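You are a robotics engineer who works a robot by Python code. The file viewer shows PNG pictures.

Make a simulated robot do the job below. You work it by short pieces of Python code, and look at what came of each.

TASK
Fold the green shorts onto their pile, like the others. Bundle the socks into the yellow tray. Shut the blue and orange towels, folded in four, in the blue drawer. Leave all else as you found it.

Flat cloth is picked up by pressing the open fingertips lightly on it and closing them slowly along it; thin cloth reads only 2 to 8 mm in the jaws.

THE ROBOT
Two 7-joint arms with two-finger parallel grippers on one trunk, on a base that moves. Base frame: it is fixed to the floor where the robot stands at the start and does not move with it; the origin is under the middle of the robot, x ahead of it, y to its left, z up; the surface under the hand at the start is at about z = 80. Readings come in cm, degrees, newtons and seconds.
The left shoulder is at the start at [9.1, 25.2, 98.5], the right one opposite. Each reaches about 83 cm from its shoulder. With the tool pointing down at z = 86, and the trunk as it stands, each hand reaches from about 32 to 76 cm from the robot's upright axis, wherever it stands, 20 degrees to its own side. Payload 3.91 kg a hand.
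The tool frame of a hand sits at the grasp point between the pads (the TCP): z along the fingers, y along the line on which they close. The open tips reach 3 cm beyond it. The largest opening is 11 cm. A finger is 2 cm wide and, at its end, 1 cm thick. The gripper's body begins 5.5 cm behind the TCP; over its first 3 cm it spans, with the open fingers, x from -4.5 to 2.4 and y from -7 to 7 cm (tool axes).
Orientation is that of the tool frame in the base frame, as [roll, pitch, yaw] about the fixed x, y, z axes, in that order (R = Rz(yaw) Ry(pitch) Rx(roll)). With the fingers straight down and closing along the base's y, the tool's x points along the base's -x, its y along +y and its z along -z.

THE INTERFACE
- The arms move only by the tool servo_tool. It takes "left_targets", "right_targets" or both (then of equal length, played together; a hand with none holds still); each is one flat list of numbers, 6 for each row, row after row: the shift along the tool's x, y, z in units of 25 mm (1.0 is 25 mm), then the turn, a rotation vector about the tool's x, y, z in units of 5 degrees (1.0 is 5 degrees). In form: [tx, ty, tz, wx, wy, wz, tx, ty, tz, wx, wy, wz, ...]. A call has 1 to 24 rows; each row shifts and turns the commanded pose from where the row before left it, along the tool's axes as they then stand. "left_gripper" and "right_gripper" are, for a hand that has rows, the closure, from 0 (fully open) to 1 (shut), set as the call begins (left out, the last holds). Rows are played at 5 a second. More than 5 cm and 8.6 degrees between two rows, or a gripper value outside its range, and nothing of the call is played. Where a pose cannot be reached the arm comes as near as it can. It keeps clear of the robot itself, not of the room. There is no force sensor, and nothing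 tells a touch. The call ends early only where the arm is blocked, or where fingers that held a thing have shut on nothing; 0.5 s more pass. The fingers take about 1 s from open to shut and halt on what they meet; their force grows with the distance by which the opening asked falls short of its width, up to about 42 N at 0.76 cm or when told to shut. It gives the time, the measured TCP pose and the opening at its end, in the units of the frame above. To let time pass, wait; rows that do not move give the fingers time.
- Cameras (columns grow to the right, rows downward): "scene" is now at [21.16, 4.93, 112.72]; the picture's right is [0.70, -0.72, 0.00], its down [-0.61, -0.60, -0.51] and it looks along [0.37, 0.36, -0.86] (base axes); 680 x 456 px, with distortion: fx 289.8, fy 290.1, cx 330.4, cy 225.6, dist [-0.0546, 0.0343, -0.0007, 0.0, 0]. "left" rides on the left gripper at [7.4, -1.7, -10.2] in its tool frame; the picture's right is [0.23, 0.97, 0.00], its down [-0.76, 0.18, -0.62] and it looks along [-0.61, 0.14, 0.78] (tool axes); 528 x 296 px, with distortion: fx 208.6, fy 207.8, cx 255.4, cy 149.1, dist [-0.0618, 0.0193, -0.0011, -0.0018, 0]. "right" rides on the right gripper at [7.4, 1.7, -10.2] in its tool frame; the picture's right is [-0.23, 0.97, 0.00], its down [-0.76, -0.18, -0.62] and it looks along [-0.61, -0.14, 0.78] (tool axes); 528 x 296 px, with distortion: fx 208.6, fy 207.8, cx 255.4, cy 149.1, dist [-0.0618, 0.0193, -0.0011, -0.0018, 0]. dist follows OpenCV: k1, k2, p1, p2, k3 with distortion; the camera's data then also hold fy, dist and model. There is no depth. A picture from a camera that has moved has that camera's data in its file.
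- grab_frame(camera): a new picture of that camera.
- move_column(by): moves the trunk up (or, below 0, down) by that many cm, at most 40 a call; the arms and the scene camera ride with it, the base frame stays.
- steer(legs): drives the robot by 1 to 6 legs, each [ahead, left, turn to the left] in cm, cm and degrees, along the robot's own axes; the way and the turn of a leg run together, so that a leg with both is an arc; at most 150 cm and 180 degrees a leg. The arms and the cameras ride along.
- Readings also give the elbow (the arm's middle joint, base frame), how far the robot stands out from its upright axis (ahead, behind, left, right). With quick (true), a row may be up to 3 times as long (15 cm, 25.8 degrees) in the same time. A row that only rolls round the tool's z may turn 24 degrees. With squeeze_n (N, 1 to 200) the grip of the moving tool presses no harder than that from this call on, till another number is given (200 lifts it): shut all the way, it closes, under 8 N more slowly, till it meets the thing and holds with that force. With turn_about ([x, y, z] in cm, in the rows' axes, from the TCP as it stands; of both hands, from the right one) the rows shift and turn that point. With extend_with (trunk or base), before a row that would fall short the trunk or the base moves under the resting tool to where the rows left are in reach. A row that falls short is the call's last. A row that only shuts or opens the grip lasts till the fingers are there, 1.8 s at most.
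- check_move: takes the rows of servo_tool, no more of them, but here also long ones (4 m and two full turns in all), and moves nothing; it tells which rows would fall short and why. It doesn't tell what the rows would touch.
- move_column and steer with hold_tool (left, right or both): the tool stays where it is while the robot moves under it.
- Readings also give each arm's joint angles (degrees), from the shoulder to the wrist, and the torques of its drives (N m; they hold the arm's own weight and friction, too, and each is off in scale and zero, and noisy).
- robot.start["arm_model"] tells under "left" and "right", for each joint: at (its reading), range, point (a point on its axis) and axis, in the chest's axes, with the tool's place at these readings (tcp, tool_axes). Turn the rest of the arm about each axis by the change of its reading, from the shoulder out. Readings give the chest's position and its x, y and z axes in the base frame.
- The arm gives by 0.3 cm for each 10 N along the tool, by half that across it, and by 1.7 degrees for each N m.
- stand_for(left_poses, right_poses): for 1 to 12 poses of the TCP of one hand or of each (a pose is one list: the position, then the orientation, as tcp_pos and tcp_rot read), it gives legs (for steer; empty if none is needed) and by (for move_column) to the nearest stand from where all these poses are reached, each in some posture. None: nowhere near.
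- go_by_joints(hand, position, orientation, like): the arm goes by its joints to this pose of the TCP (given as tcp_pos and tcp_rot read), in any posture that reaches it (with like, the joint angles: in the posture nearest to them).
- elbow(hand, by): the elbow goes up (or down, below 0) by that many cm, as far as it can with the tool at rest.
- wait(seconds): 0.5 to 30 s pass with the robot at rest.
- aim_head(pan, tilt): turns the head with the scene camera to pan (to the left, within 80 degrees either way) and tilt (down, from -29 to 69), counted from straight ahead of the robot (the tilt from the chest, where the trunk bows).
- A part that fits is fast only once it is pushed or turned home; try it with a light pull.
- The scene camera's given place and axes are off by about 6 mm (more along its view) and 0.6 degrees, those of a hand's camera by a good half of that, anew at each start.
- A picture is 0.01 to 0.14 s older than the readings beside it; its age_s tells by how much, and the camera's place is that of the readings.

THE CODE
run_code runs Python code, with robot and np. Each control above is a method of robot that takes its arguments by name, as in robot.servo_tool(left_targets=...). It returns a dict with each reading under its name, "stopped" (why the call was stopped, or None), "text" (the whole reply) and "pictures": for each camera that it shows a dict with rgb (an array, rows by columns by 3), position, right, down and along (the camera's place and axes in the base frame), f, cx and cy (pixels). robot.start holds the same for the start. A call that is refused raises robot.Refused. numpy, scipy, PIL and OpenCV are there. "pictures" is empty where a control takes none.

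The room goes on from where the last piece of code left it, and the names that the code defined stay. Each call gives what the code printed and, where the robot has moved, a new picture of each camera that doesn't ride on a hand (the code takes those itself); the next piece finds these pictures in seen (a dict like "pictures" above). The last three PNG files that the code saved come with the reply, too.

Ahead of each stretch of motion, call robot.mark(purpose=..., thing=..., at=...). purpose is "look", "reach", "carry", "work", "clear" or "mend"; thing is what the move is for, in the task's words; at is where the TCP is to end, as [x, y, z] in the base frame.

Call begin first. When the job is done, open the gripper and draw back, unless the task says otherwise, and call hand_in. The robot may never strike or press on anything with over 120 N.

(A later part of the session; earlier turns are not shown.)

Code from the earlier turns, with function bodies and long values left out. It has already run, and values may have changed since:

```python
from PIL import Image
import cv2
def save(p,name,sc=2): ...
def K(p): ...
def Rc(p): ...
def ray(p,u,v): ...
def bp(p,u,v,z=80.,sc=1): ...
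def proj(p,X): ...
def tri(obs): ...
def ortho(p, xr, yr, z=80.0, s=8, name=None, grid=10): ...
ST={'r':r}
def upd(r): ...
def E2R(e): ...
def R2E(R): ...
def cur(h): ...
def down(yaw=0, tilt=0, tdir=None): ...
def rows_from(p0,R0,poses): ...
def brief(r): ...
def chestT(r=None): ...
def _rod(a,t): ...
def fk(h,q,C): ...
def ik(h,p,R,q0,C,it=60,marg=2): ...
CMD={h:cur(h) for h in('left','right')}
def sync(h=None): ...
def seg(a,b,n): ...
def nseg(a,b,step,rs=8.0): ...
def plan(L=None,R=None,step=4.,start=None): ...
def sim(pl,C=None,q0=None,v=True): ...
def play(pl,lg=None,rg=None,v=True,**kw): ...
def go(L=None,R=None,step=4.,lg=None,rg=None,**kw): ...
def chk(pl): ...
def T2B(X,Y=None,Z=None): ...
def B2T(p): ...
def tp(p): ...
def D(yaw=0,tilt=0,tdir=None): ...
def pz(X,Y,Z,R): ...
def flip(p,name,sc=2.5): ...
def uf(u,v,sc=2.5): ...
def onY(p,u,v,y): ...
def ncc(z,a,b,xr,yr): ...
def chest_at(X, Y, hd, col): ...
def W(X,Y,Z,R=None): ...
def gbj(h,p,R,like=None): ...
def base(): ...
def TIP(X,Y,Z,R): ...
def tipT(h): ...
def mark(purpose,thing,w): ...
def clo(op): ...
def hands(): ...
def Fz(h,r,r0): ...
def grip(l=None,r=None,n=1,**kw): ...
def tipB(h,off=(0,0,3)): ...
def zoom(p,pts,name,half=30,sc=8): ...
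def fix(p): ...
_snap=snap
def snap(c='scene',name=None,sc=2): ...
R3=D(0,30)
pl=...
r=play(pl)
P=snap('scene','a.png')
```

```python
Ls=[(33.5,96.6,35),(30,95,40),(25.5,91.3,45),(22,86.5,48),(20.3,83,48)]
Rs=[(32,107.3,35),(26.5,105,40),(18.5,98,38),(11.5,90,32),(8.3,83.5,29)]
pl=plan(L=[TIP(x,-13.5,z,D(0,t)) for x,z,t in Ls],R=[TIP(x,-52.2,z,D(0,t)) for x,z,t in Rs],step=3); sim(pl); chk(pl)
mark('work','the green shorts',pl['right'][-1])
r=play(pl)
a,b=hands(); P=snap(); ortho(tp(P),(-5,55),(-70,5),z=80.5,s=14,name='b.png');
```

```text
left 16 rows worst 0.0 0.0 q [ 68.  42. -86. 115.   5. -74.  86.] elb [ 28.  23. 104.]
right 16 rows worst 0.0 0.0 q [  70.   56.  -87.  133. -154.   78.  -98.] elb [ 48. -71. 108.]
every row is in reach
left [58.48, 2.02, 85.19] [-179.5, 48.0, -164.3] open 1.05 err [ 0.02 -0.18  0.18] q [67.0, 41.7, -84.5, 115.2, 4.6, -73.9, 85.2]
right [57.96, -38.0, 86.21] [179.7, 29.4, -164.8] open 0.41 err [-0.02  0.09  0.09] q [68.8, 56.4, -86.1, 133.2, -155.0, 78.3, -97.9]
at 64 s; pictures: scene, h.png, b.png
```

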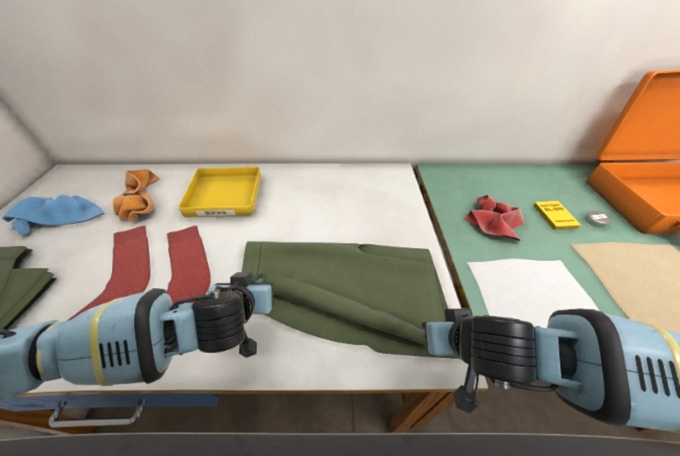

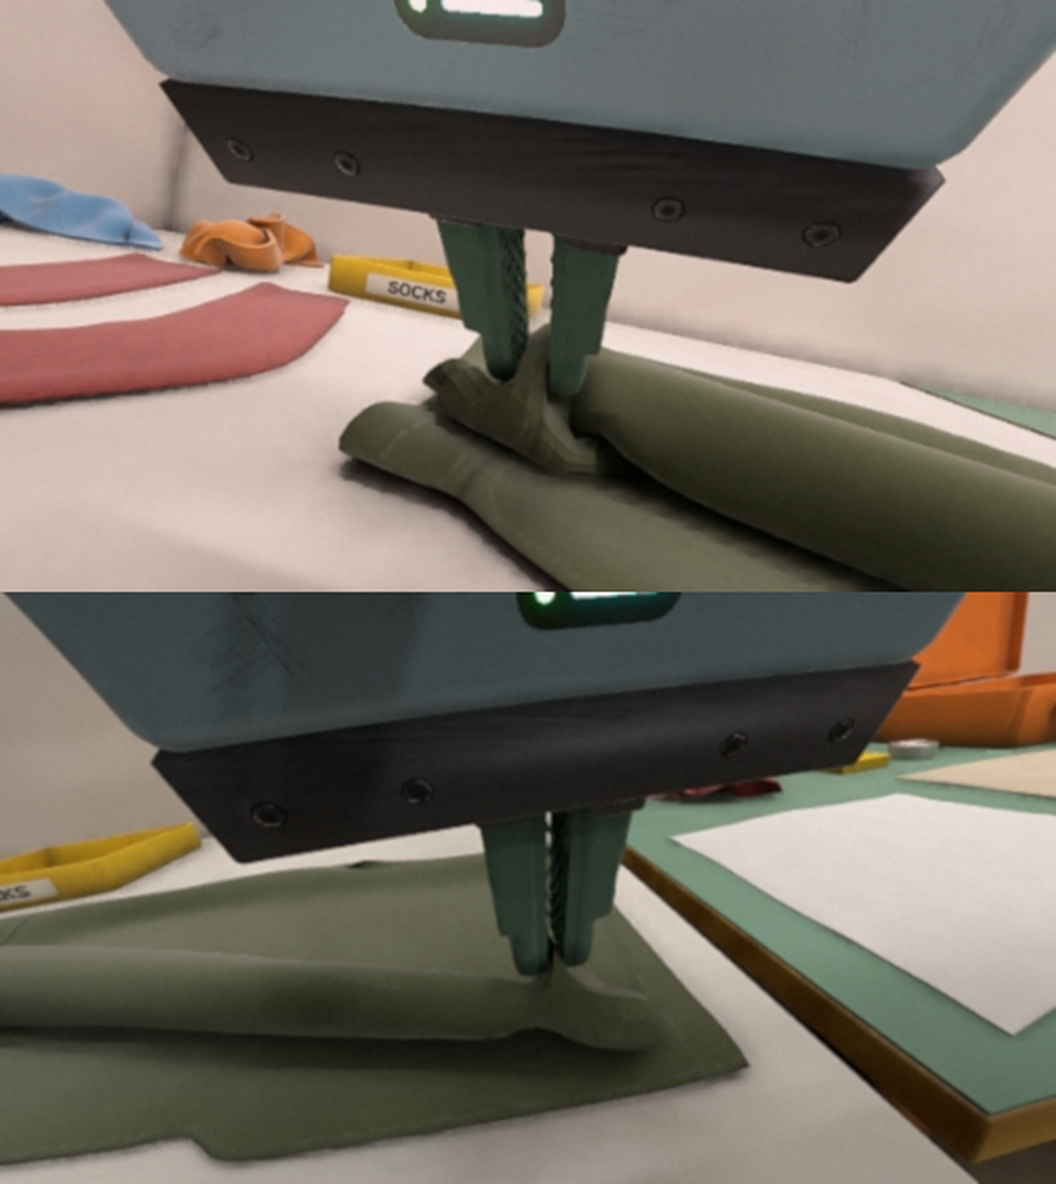

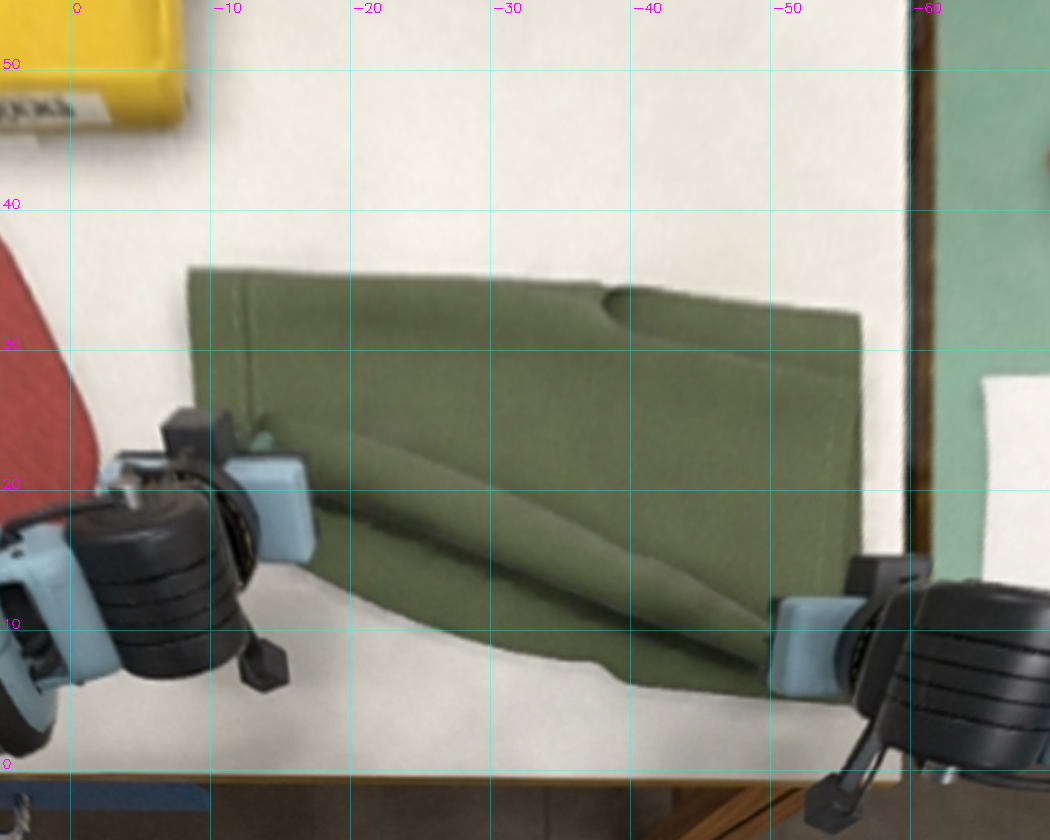

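```python
mark('clear','the green shorts',TIP(14,-58,97,D(0,15)))
r=grip(clo(4),clo(4))
r=go(L=[TIP(19,-12.5,87,D(0,42)),TIP(16,-4,96,D(0,15))],R=[TIP(8.3,-52.5,87.5,D(0,25)),TIP(12,-60,96,D(0,10))])
a,b=hands(); P=snap(); ortho(tp(P),(-5,55),(-70,5),z=80.5,s=14,name='b.png');
```

```text
t 64.9 open 3.94 4.0 None
left [53.15, 10.61, 98.95] [-179.6, 14.8, -164.5] open 3.94 err [-0.03  0.01  0.05] q [87.0, 56.9, -71.3, 119.6, 67.7, -88.7, 60.5]
right [64.43, -44.37, 99.06] [179.5, 10.0, -164.8] open 4.0 err [-0.1  -0.    0.11] q [88.9, 64.2, -73.4, 122.4, -105.4, 87.7, -123.8]
at 67 s; pictures: scene, h.png, b.png
```

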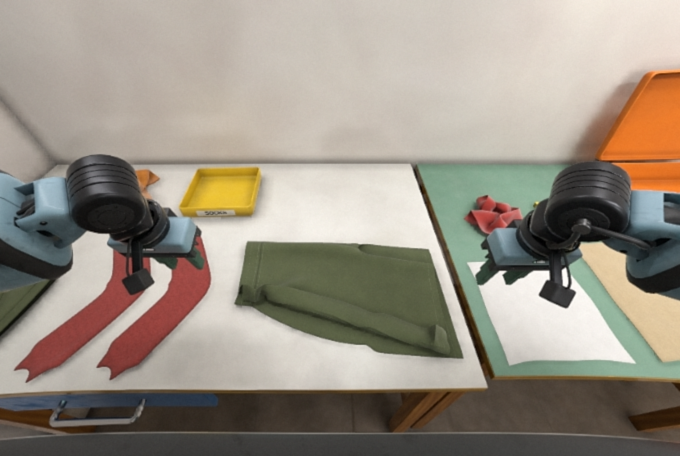

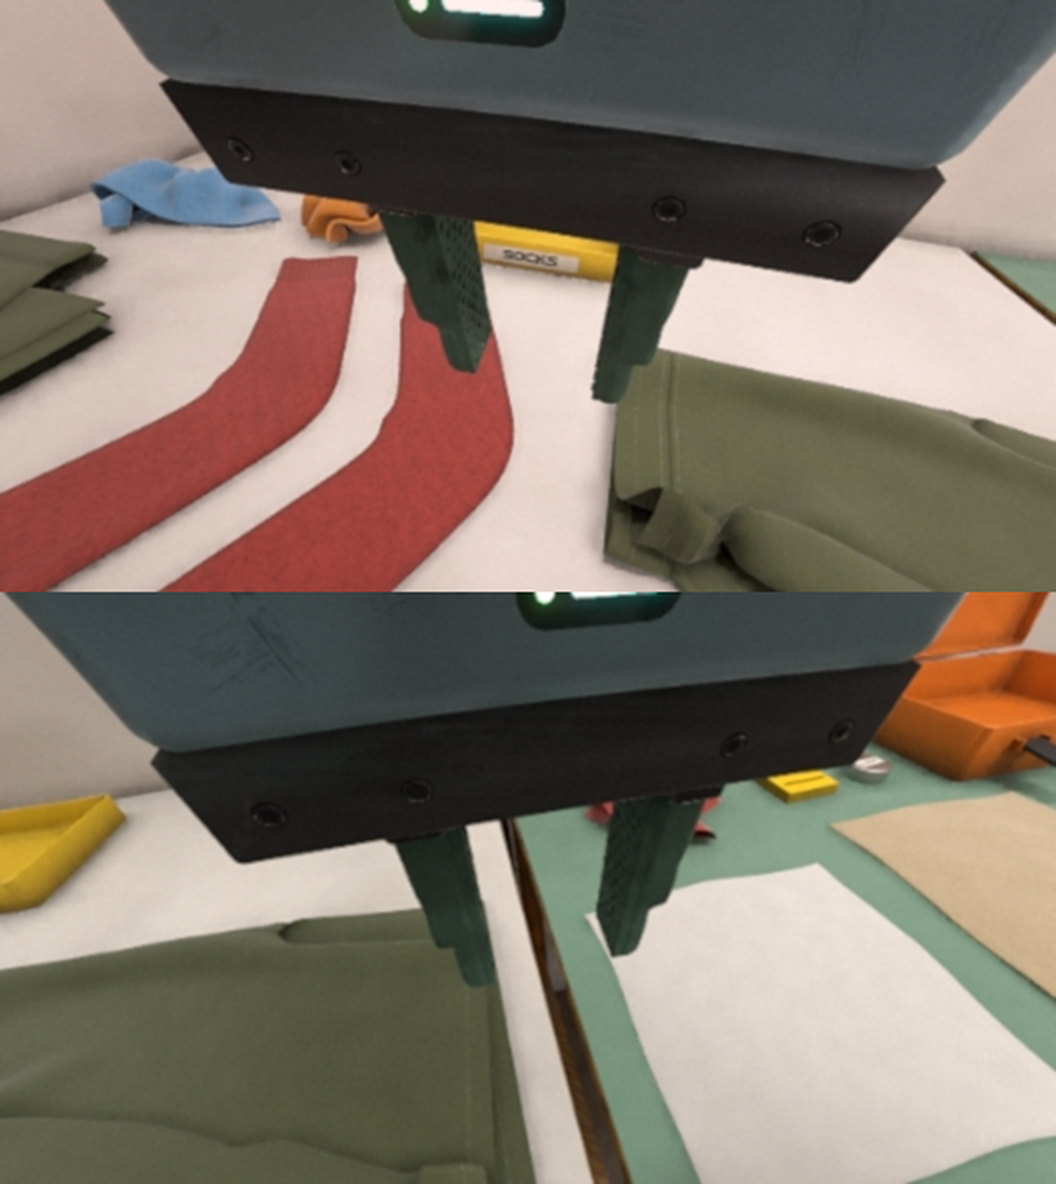

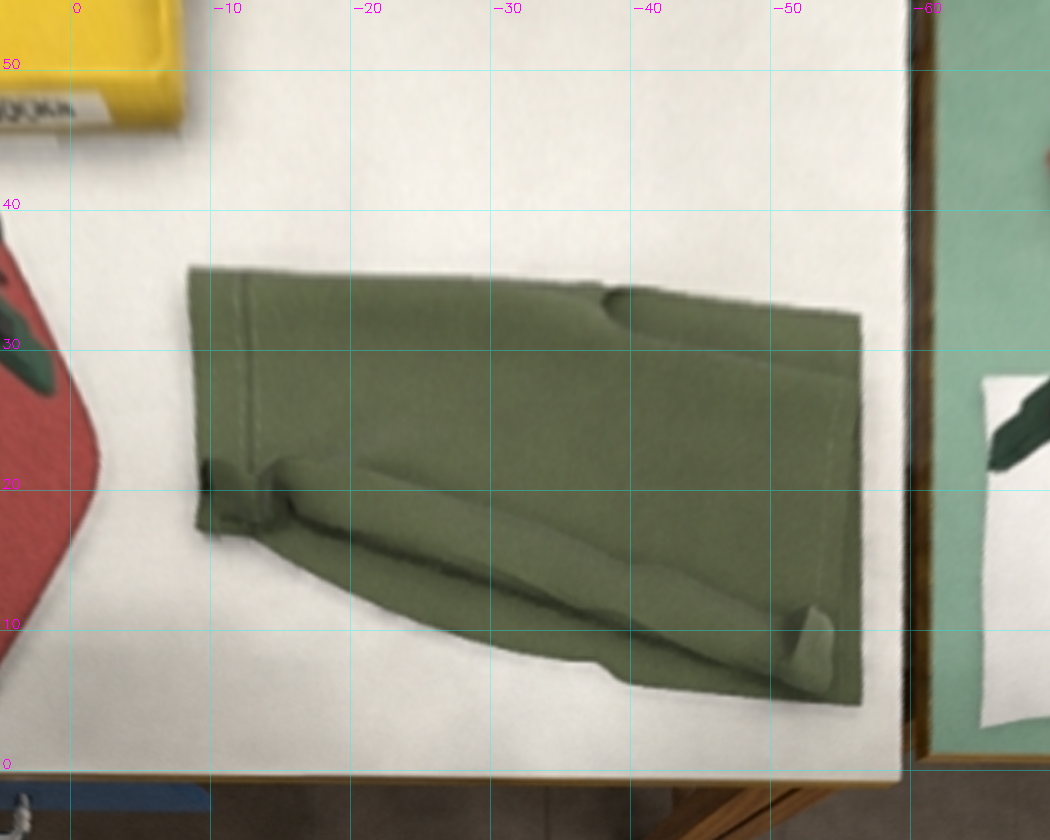

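```python
RLp=D(15,22,0); RRp=D(0,-5)
wR=TIP(24.5,-48.5,88,RRp)
qR,e,er,pts=ik('right',*wR,[85,45,-75,100,70,-85,40],chestT()); print(qR,e,er,pts[3])
mark('mend','the green shorts',TIP(24.5,-48.5,80.3,RRp))
r=gbj('right',*wR,qR); print(r['right_joint angles'],tipT('right'))
pl=plan(L=[TIP(10,-30,89,RLp),TIP(9.6,-33.5,83,RLp)],R=[TIP(24.5,-48.5,85,RRp),TIP(24.5,-48.5,83,RRp)]); sim(pl); chk(pl)
```

```text
[ 88.66  25.94 -76.11  71.52  75.32 -92.87  42.89] 0.002947648665237181 0.005702996027357344 [ 57.3  -53.94 111.27]
[88.4, 26.0, -75.3, 71.8, 75.0, -93.2, 43.0] [ 24.47 -48.49  87.97]
left 9 rows worst 0.0 0.0 q [ 76.   9. -89. 104.  36. -95. 108.] elb [ 39.   8. 103.]
right 9 rows worst 0.01 0.0 q [ 85.  24. -77.  67.  73. -88.  41.] elb [ 57. -53. 109.]
every row is in reach
at 73 s; pictures: scene
```

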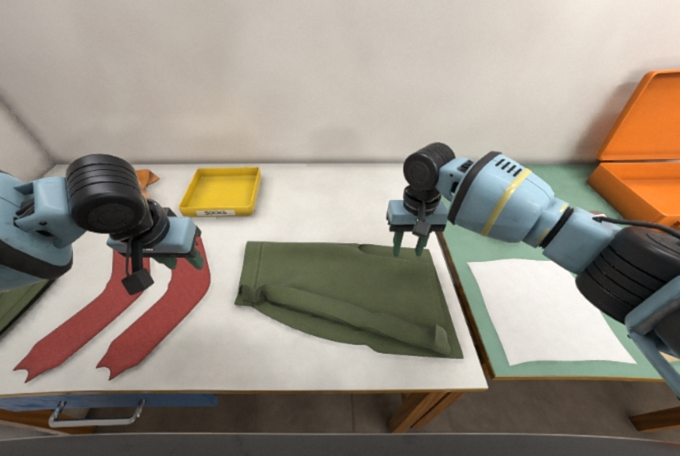

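```python
RLp=D(-16,22)
pl=plan(L=[TIP(10,-28,89,RLp),TIP(9.8,-33.5,83,RLp)],R=[TIP(24.5,-48.5,85,RRp),TIP(24.5,-48.5,82.5,RRp)]); sim(pl); chk(pl)
r=play(pl,lg=clo(9),rg=clo(9))
a,b=hands()
def fing(h):
    p,R=cur(h); o=ST['r'][h+'_opening']/2+.5; return [p+R.apply([0,s*o,3]) for s in(1,-1)]
def over(p,pts,name,sc=2.5,flipit=True):
    im=cv2.resize(p['rgb'],None,fx=sc,fy=sc,interpolation=cv2.INTER_CUBIC)
    for X in pts:
        u,v=proj(p,X); cv2.drawMarker(im,(int((u+.5)*sc),int((v+.5)*sc)),(255,0,255),0,12,1)
    Image.fromarray(im[::-1,::-1] if flipit else im).save(name)
over(a,[np.r_[f[:2],80.1] for f in fing('left')],'a.png');over(b,[np.r_[f[:2],80.2] for f in fing('right')],'b.png')
```

```text
left 10 rows worst 0.0 0.0 q [ 77.  13. -90. 107.  37. -88.  78.] elb [ 39.  10. 104.]
right 10 rows worst 0.01 0.0 q [ 84.  24. -77.  67.  72. -88.  40.] elb [ 57. -53. 109.]
every row is in reach
left [54.81, -19.35, 86.03] [-179.8, 21.9, 179.7] open 9.04 err [ 0.1  -0.08  0.25] q [77.4, 13.0, -89.7, 107.1, 38.0, -87.6, 78.3]
right [74.25, -29.79, 85.48] [-179.9, -5.0, -164.2] open 8.99 err [-0.01 -0.05 -0.01] q [84.1, 23.9, -76.7, 66.8, 71.8, -88.1, 40.1]
at 75 s; pictures: scene, h.png, a.png, b.png
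```

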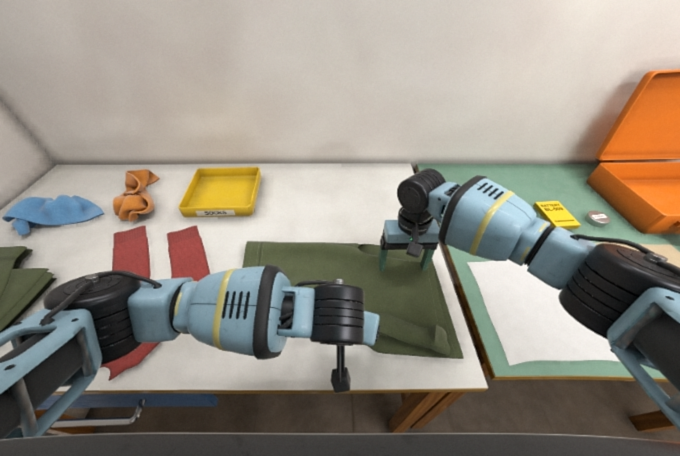

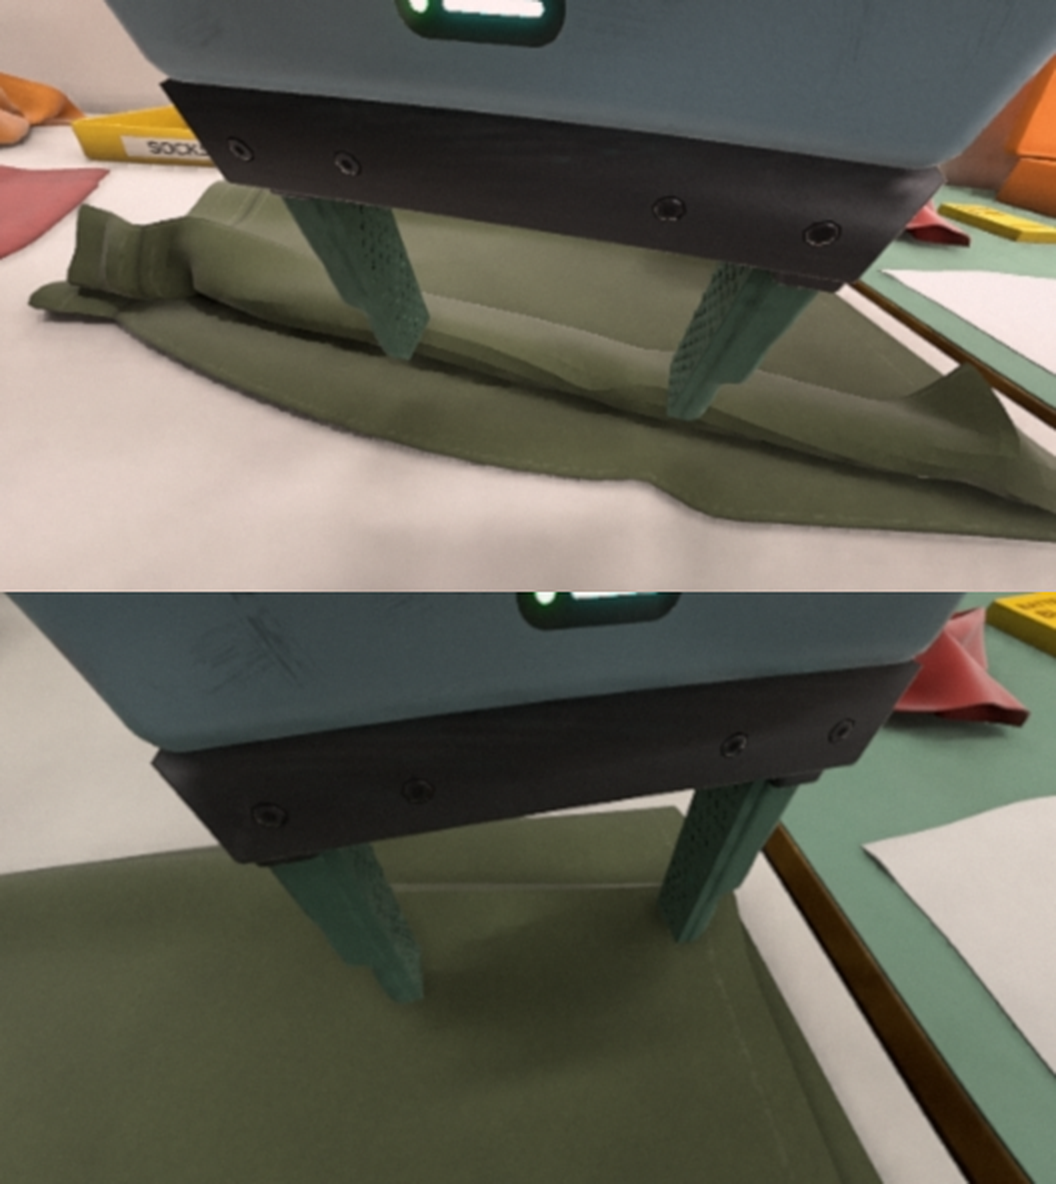

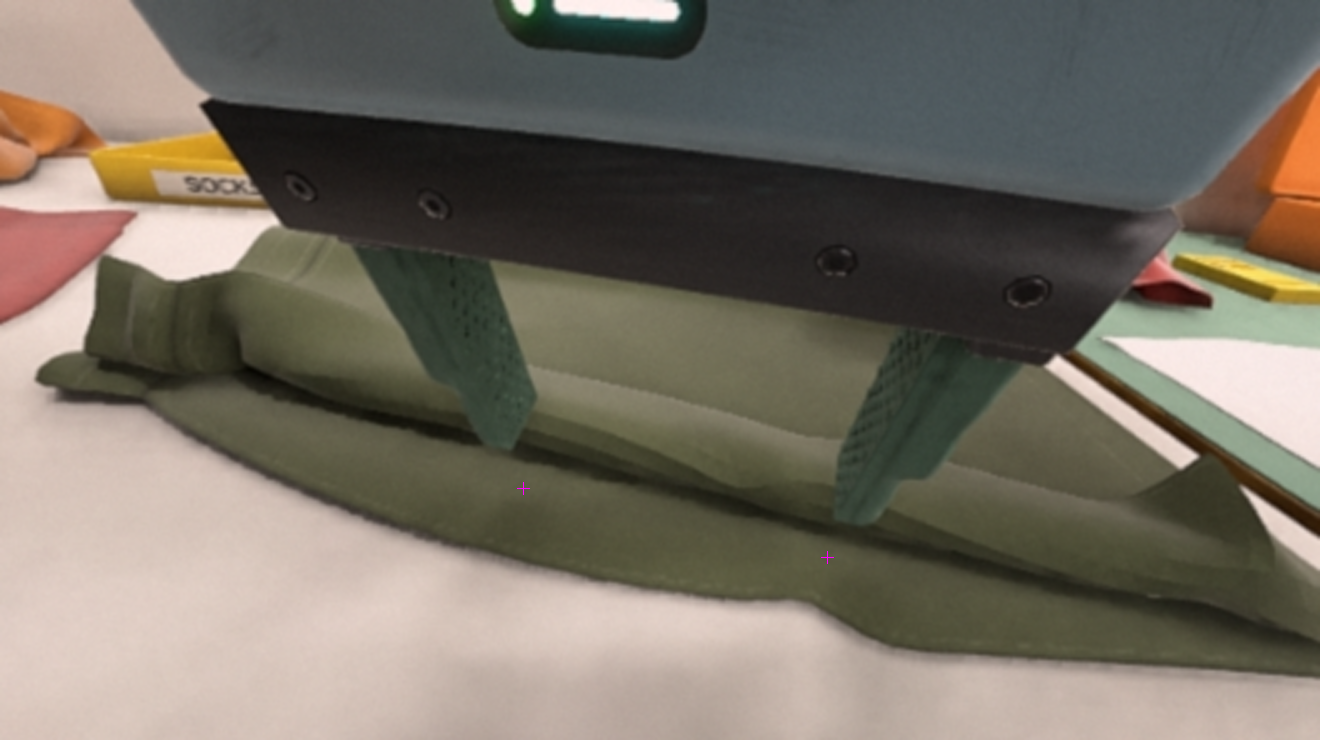

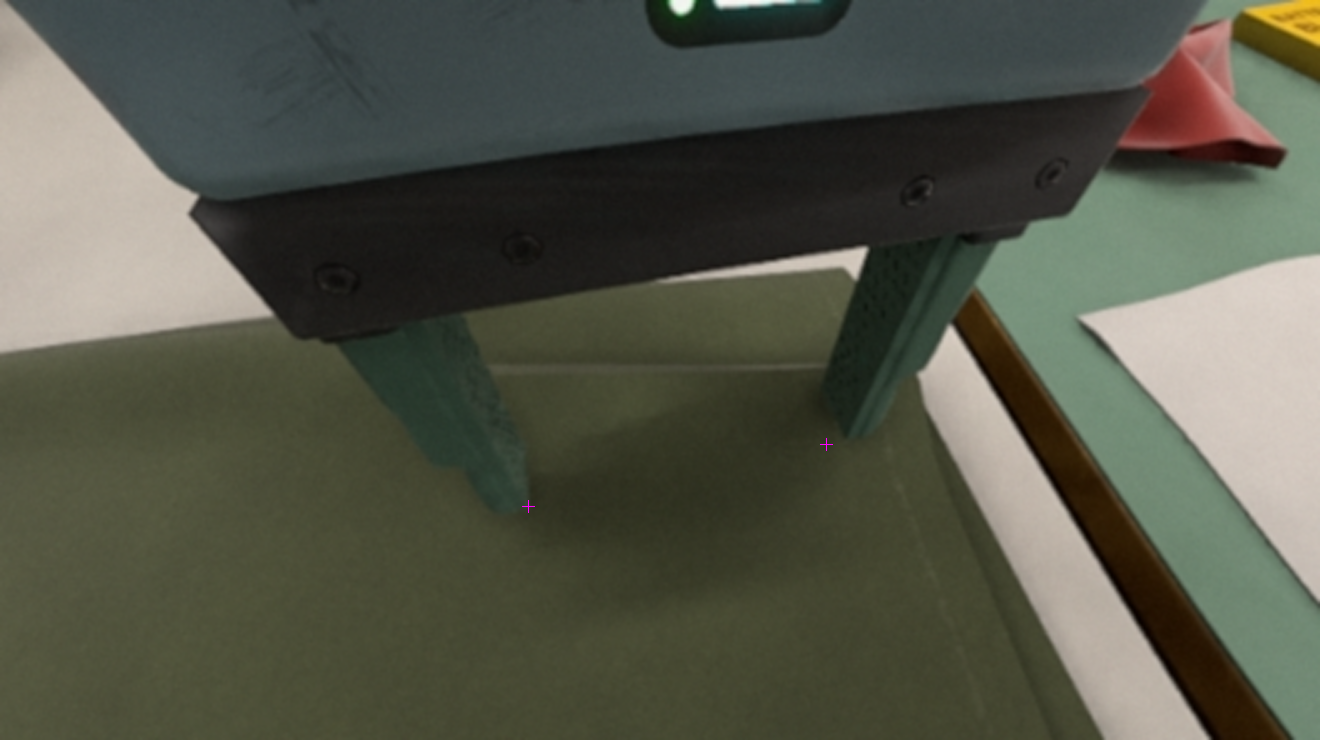

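```python
r0=ST['r']
def st():
    r=ST['r']; print([(h[0],tipT(h).round(2),round(r[h+'_tcp_pos'][2]-CMD[h][0][2],2),Fz(h,r,r0).round(1)) for h in('left','right')])
r=go(L=[TIP(9.4,-33.5,79.8,RLp)],R=[TIP(25,-48.5,80.5,RRp)],step=1.5,v=False); st()
for z in(80.25,80.05,79.9):
    if Fz('right',ST['r'],r0)[2]>1.3: break
    r=go(R=[TIP(25,-48.5,z,RRp)],v=False); st()
zR=B2T(CMD['right'][0]+3*CMD['right'][1].apply([0,0,1]))[2]; print(zR)
r=go(R=[TIP(29,-48.8,zR,RRp)],step=1,v=False); st()
a,b=hands(); P=snap(); ortho(tp(P),(-5,55),(-70,5),z=80.5,s=14,name='b.png');
```

```text
[('l', array([  9.36, -33.61,  80.14]), np.float64(0.34), array([1. , 0.4, 0.8])), ('r', array([ 24.93, -48.5 ,  80.63]), np.float64(0.13), array([-2. , -1.4,  4.2]))]
80.5
[('l', array([  9.35, -33.61,  80.12]), np.float64(0.32), array([0.5, 0.9, 2.7])), ('r', array([ 28.9 , -48.73,  80.58]), np.float64(0.08), array([-1.1,  0.5, -2.2]))]
at 77 s; pictures: scene, h.png, b.png
```

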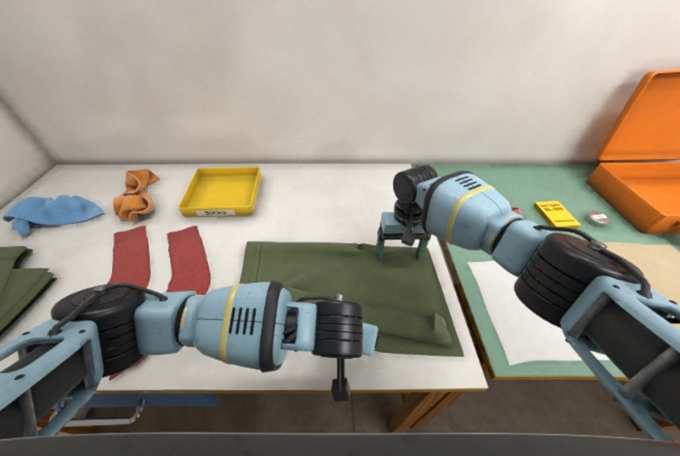

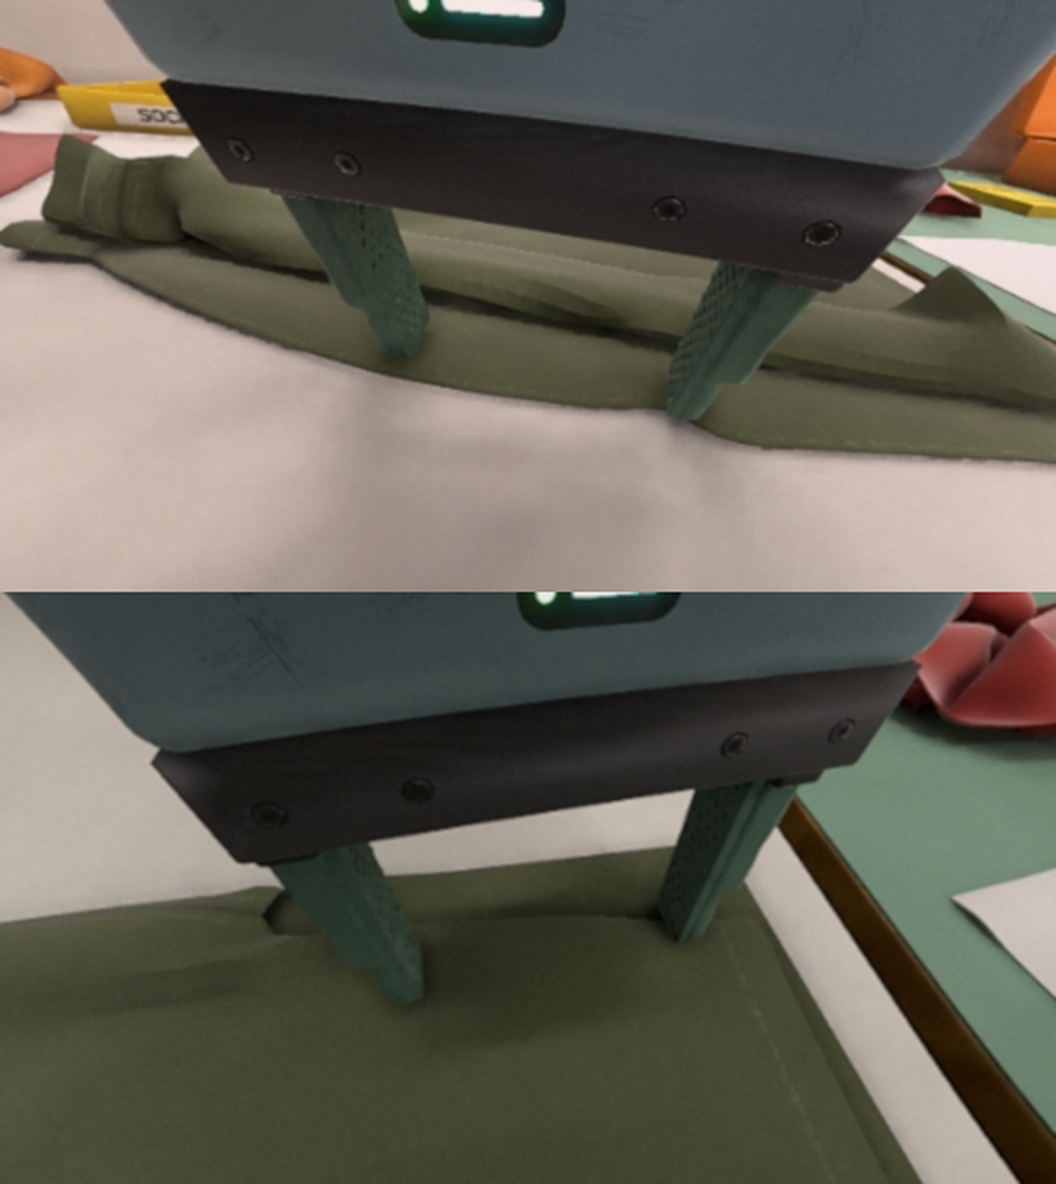

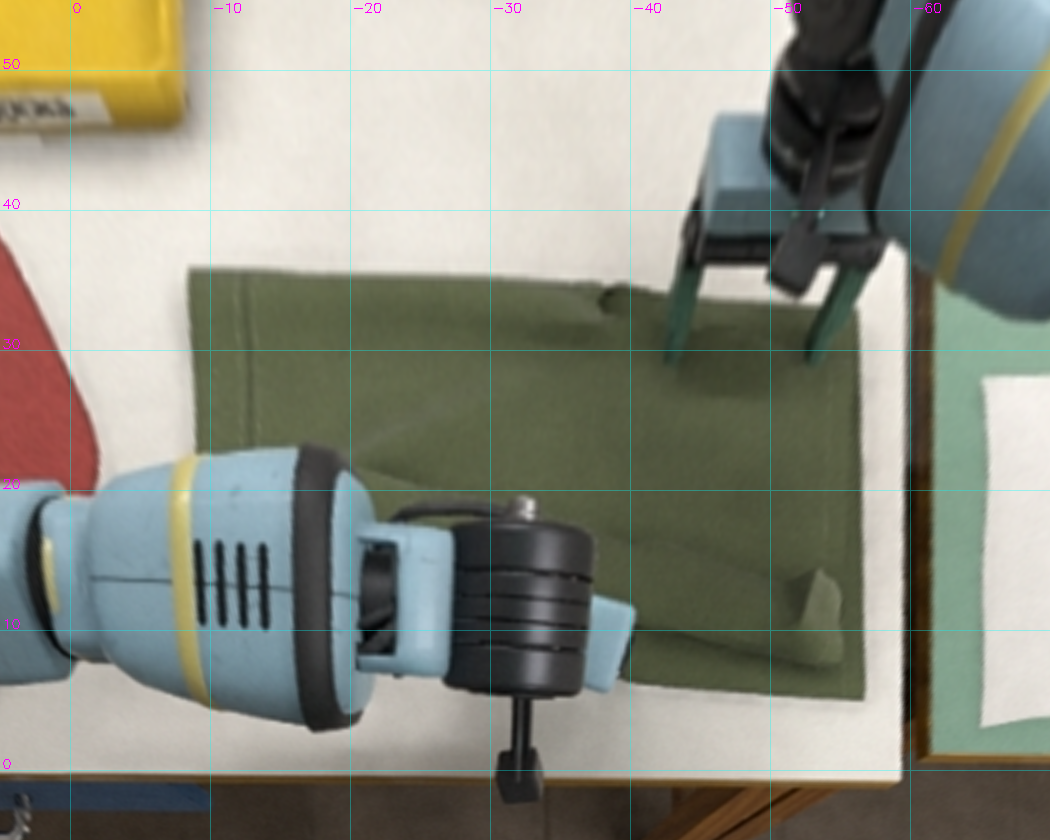

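```python
RS=D(-16,3)
pl=plan(L=[TIP(9.4,-33,85.5,RLp),TIP(22.5,-26,85.5,RS),TIP(23.3,-26,80.7,RS)],R=[TIP(29,-48.8,80.3,RRp)]*3,step=[4,4,2]); sim(pl); chk(pl)
mark('mend','the green shorts',TIP(8.5,-21.5,80.6,RS))
r=play(pl); print(tipT('left'))
a=snap('left'); flip(a,'a.png')
r=go(L=[TIP(15,-23.5,80.7,RS),TIP(8.5,-21.5,80.5,RS)],step=1.5); print(tipT('left'))
a,b=hands()
```

```text
left 9 rows worst 0.01 0.0 q [ 83.  11. -82.  68.  64. -82.  42.] elb [ 41.  10. 107.]
right 9 rows worst 0.0 0.0 q [ 85.  14. -76.  44.  71. -84.  28.] elb [ 57. -47. 109.]
every row is in reach
left [66.72, -8.61, 83.92] [-179.8, 3.1, 179.4] open 9.04 err [ 0.04 -0.17  0.22] q [83.0, 10.9, -81.3, 68.1, 63.9, -81.7, 41.5]
right [78.65, -28.81, 83.39] [-179.9, -5.0, -164.2] open 8.99 err [-0.03  0.01  0.1 ] q [85.4, 13.8, -75.9, 43.6, 71.1, -84.2, 27.6]
[ 23.3  -26.18  80.92]
left [51.21, -8.15, 83.7] [-179.7, 3.0, 179.4] open 9.04 err [-0.01 -0.09  0.2 ] q [75.5, 28.8, -84.4, 108.7, 57.2, -87.5, 63.4]
[  8.47 -21.6   80.7 ]
at 82 s; pictures: scene, a.png, h.png
```

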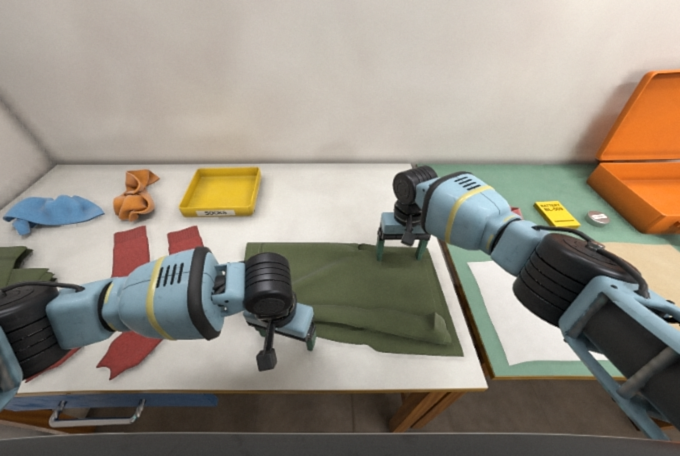

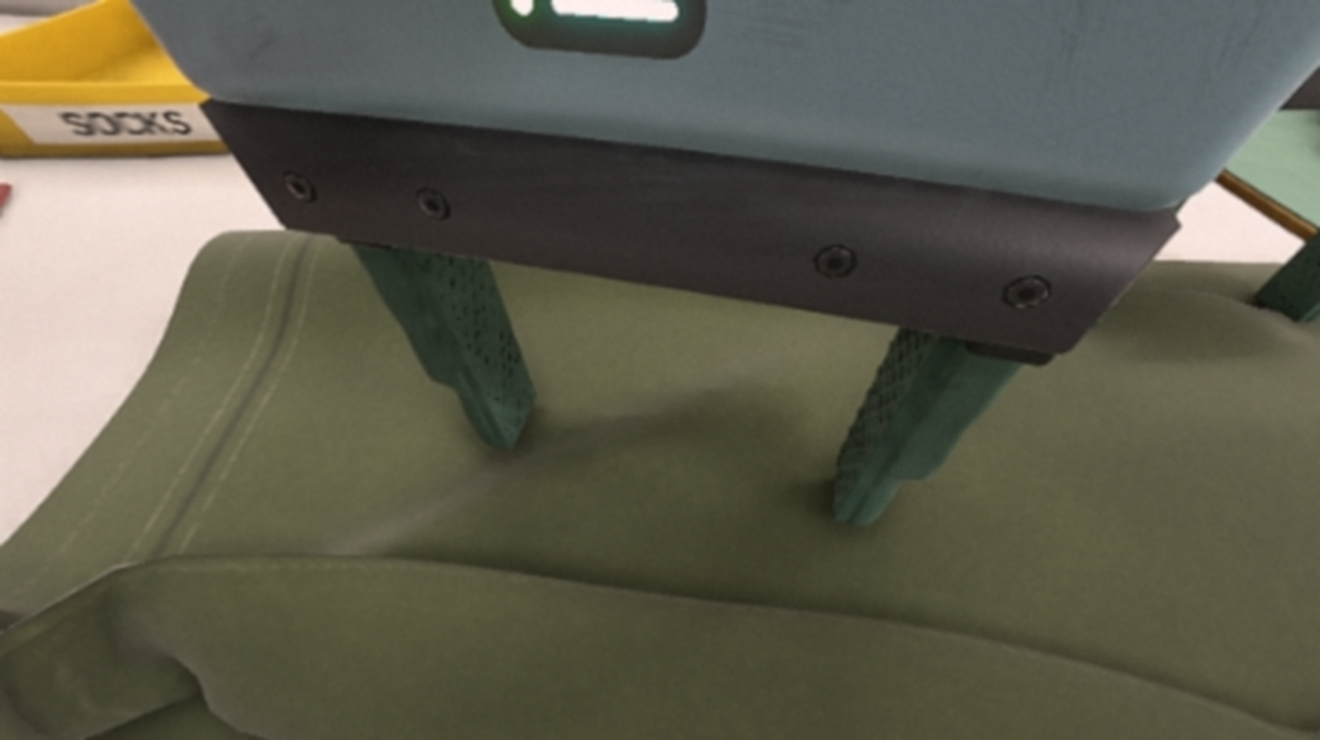

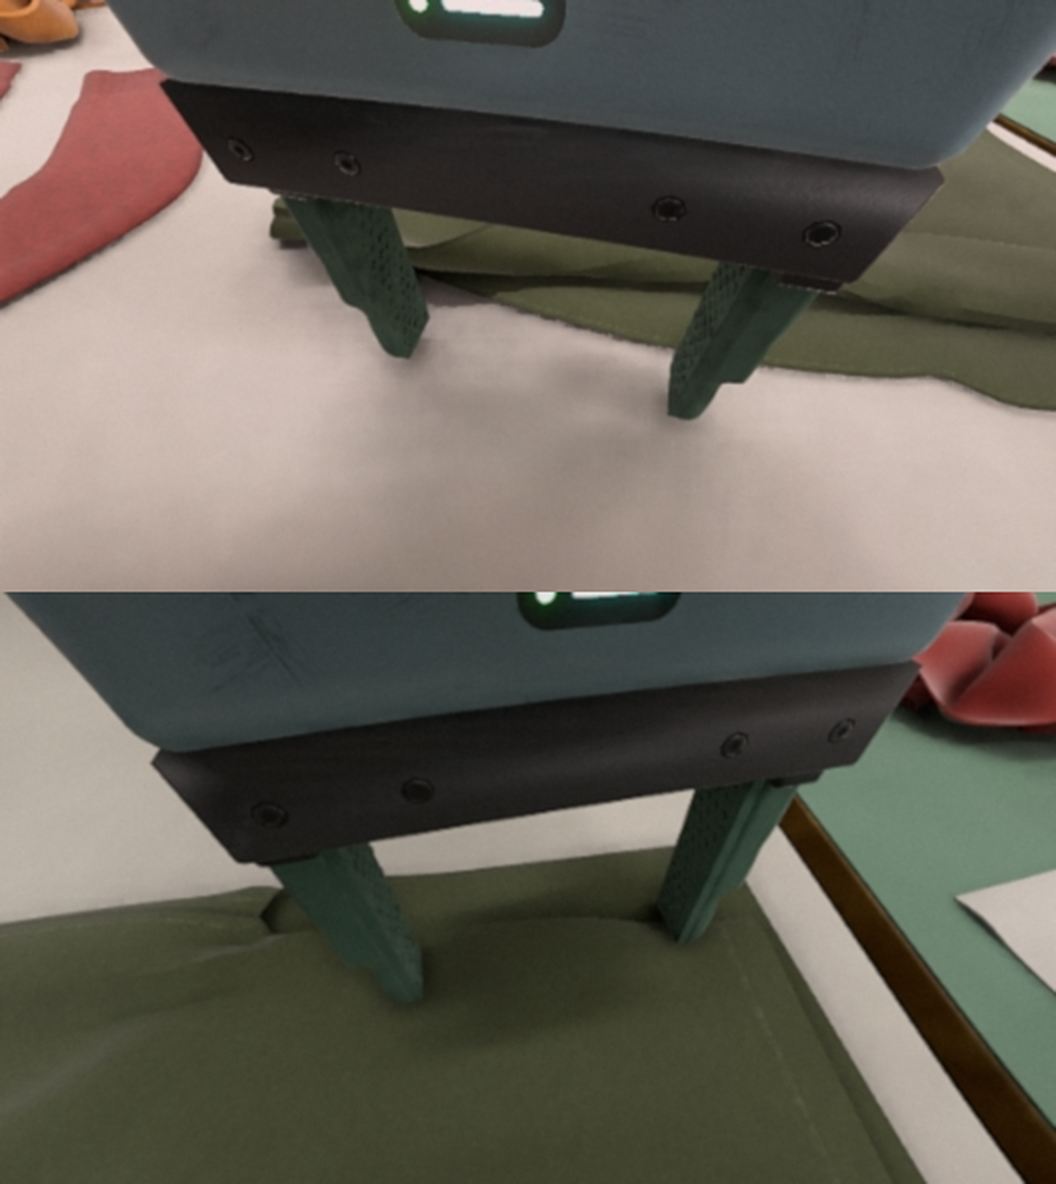

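```python
r=go(L=[TIP(7,-21,84,RS),TIP(9,-23,93,D(-16,3))])
a=snap('left'); flip(a,'a.png'); ortho(tp(a),(0,40),(-55,0),z=81,s=20,name='b.png',grid=5);
```

```text
left [52.09, -9.45, 96.28] [-179.4, 2.9, 179.6] open 9.04 err [-0.01 -0.08  0.28] q [86.7, 26.7, -76.1, 114.9, 71.4, -99.6, 68.6]
at 84 s; pictures: scene, a.png, b.png
```

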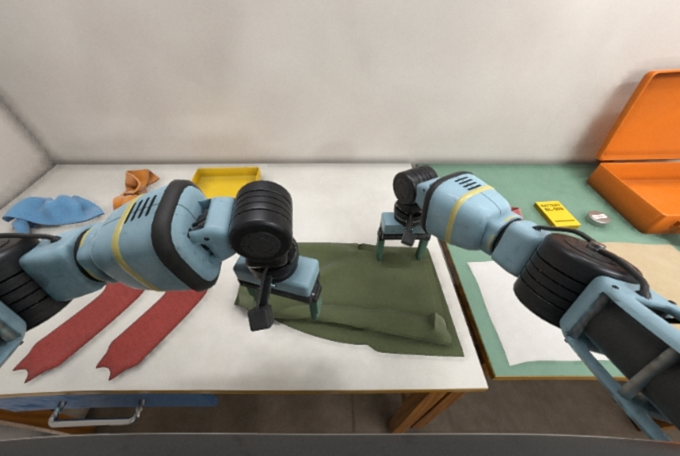

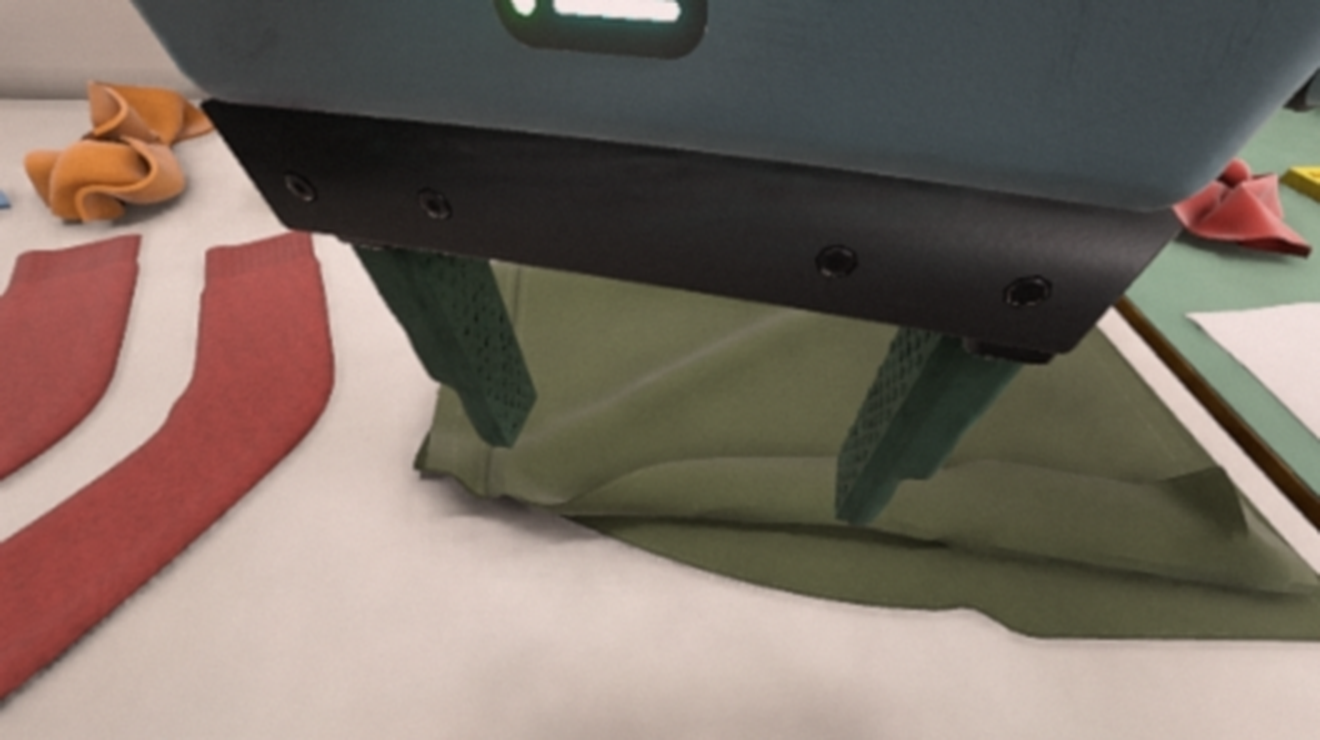

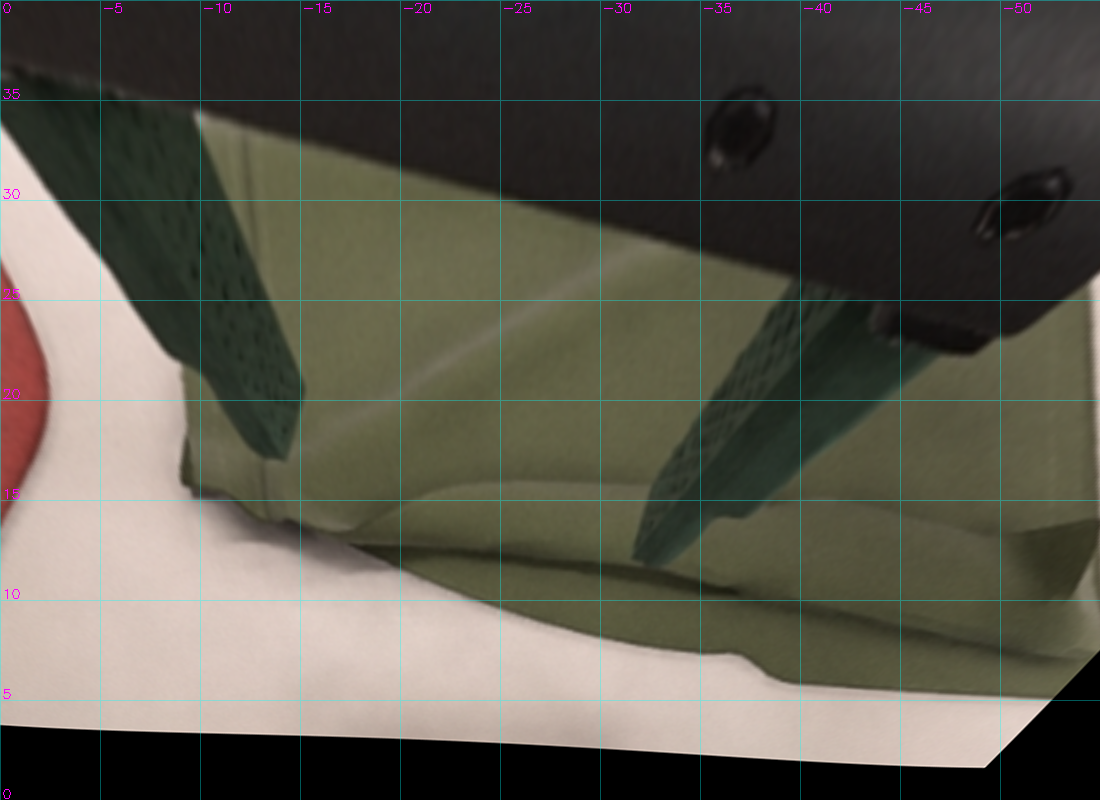

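```python
RP=D(0,5)
pl=plan(L=[TIP(26,-28.5,85,RP),TIP(26,-28.5,80.2,RP)],R=[TIP(27,-48.8,82.5,RRp),TIP(17.5,-47.7,82.5,D(-6,0))],step=[4,2]); sim(pl); chk(pl)
mark('mend','the green shorts',TIP(2,-47,80.5,RS))
r=play(pl)
RS2=D(-6,-2)
pl=plan(R=[TIP(17,-47.7,80.6,RS2),TIP(8,-47.5,80.55,RS2),TIP(1.5,-47.5,80.3,RS2)],step=1.5); sim(pl); chk(pl)
r=play(pl); print(tipT('right'))
r=go(R=[TIP(0.5,-47.5,84,RS2),TIP(3,-50,93,D(0,5))])
b=snap('right'); flip(b,'a.png'); ortho(tp(b),(-5,35),(-65,-10),z=80.7,s=20,name='b.png',grid=5);
```

```text
left 10 rows worst 0.02 0.0 q [ 83.   4. -80.  56.  61. -80.  54.] elb [ 43.   6. 107.]
right 10 rows worst 0.01 0.0 q [ 79.  34. -76.  93.  66. -88.  62.] elb [ 55. -59. 107.]
every row is in reach
left [69.88, -10.3, 83.45] [-179.9, 4.9, -164.4] open 9.04 err [ 0.02 -0.1   0.26] q [83.2, 3.2, -79.7, 56.0, 60.7, -80.1, 53.4]
right [67.08, -30.87, 85.54] [-179.7, -0.1, -170.1] open 8.99 err [0.03 0.04 0.04] q [78.7, 33.8, -76.7, 92.7, 65.7, -87.6, 61.4]
right 14 rows worst 0.02 0.0 q [ 68.  45. -81. 123.  58. -89.  81.] elb [ 50. -66. 105.]
every row is in reach
right [51.73, -35.1, 83.32] [-179.5, -1.8, -170.1] open 8.99 err [ 0.05 -0.13  0.02] q [69.0, 45.0, -82.0, 123.0, 57.9, -88.6, 81.4]
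[  1.52 -47.66  80.32]
right [53.51, -37.16, 96.05] [-179.9, 4.9, -164.0] open 8.99 err [ 0.07 -0.09  0.06] q [79.8, 51.5, -71.6, 135.9, 69.8, -98.3, 78.3]
at 91 s; pictures: scene, a.png, b.png
```

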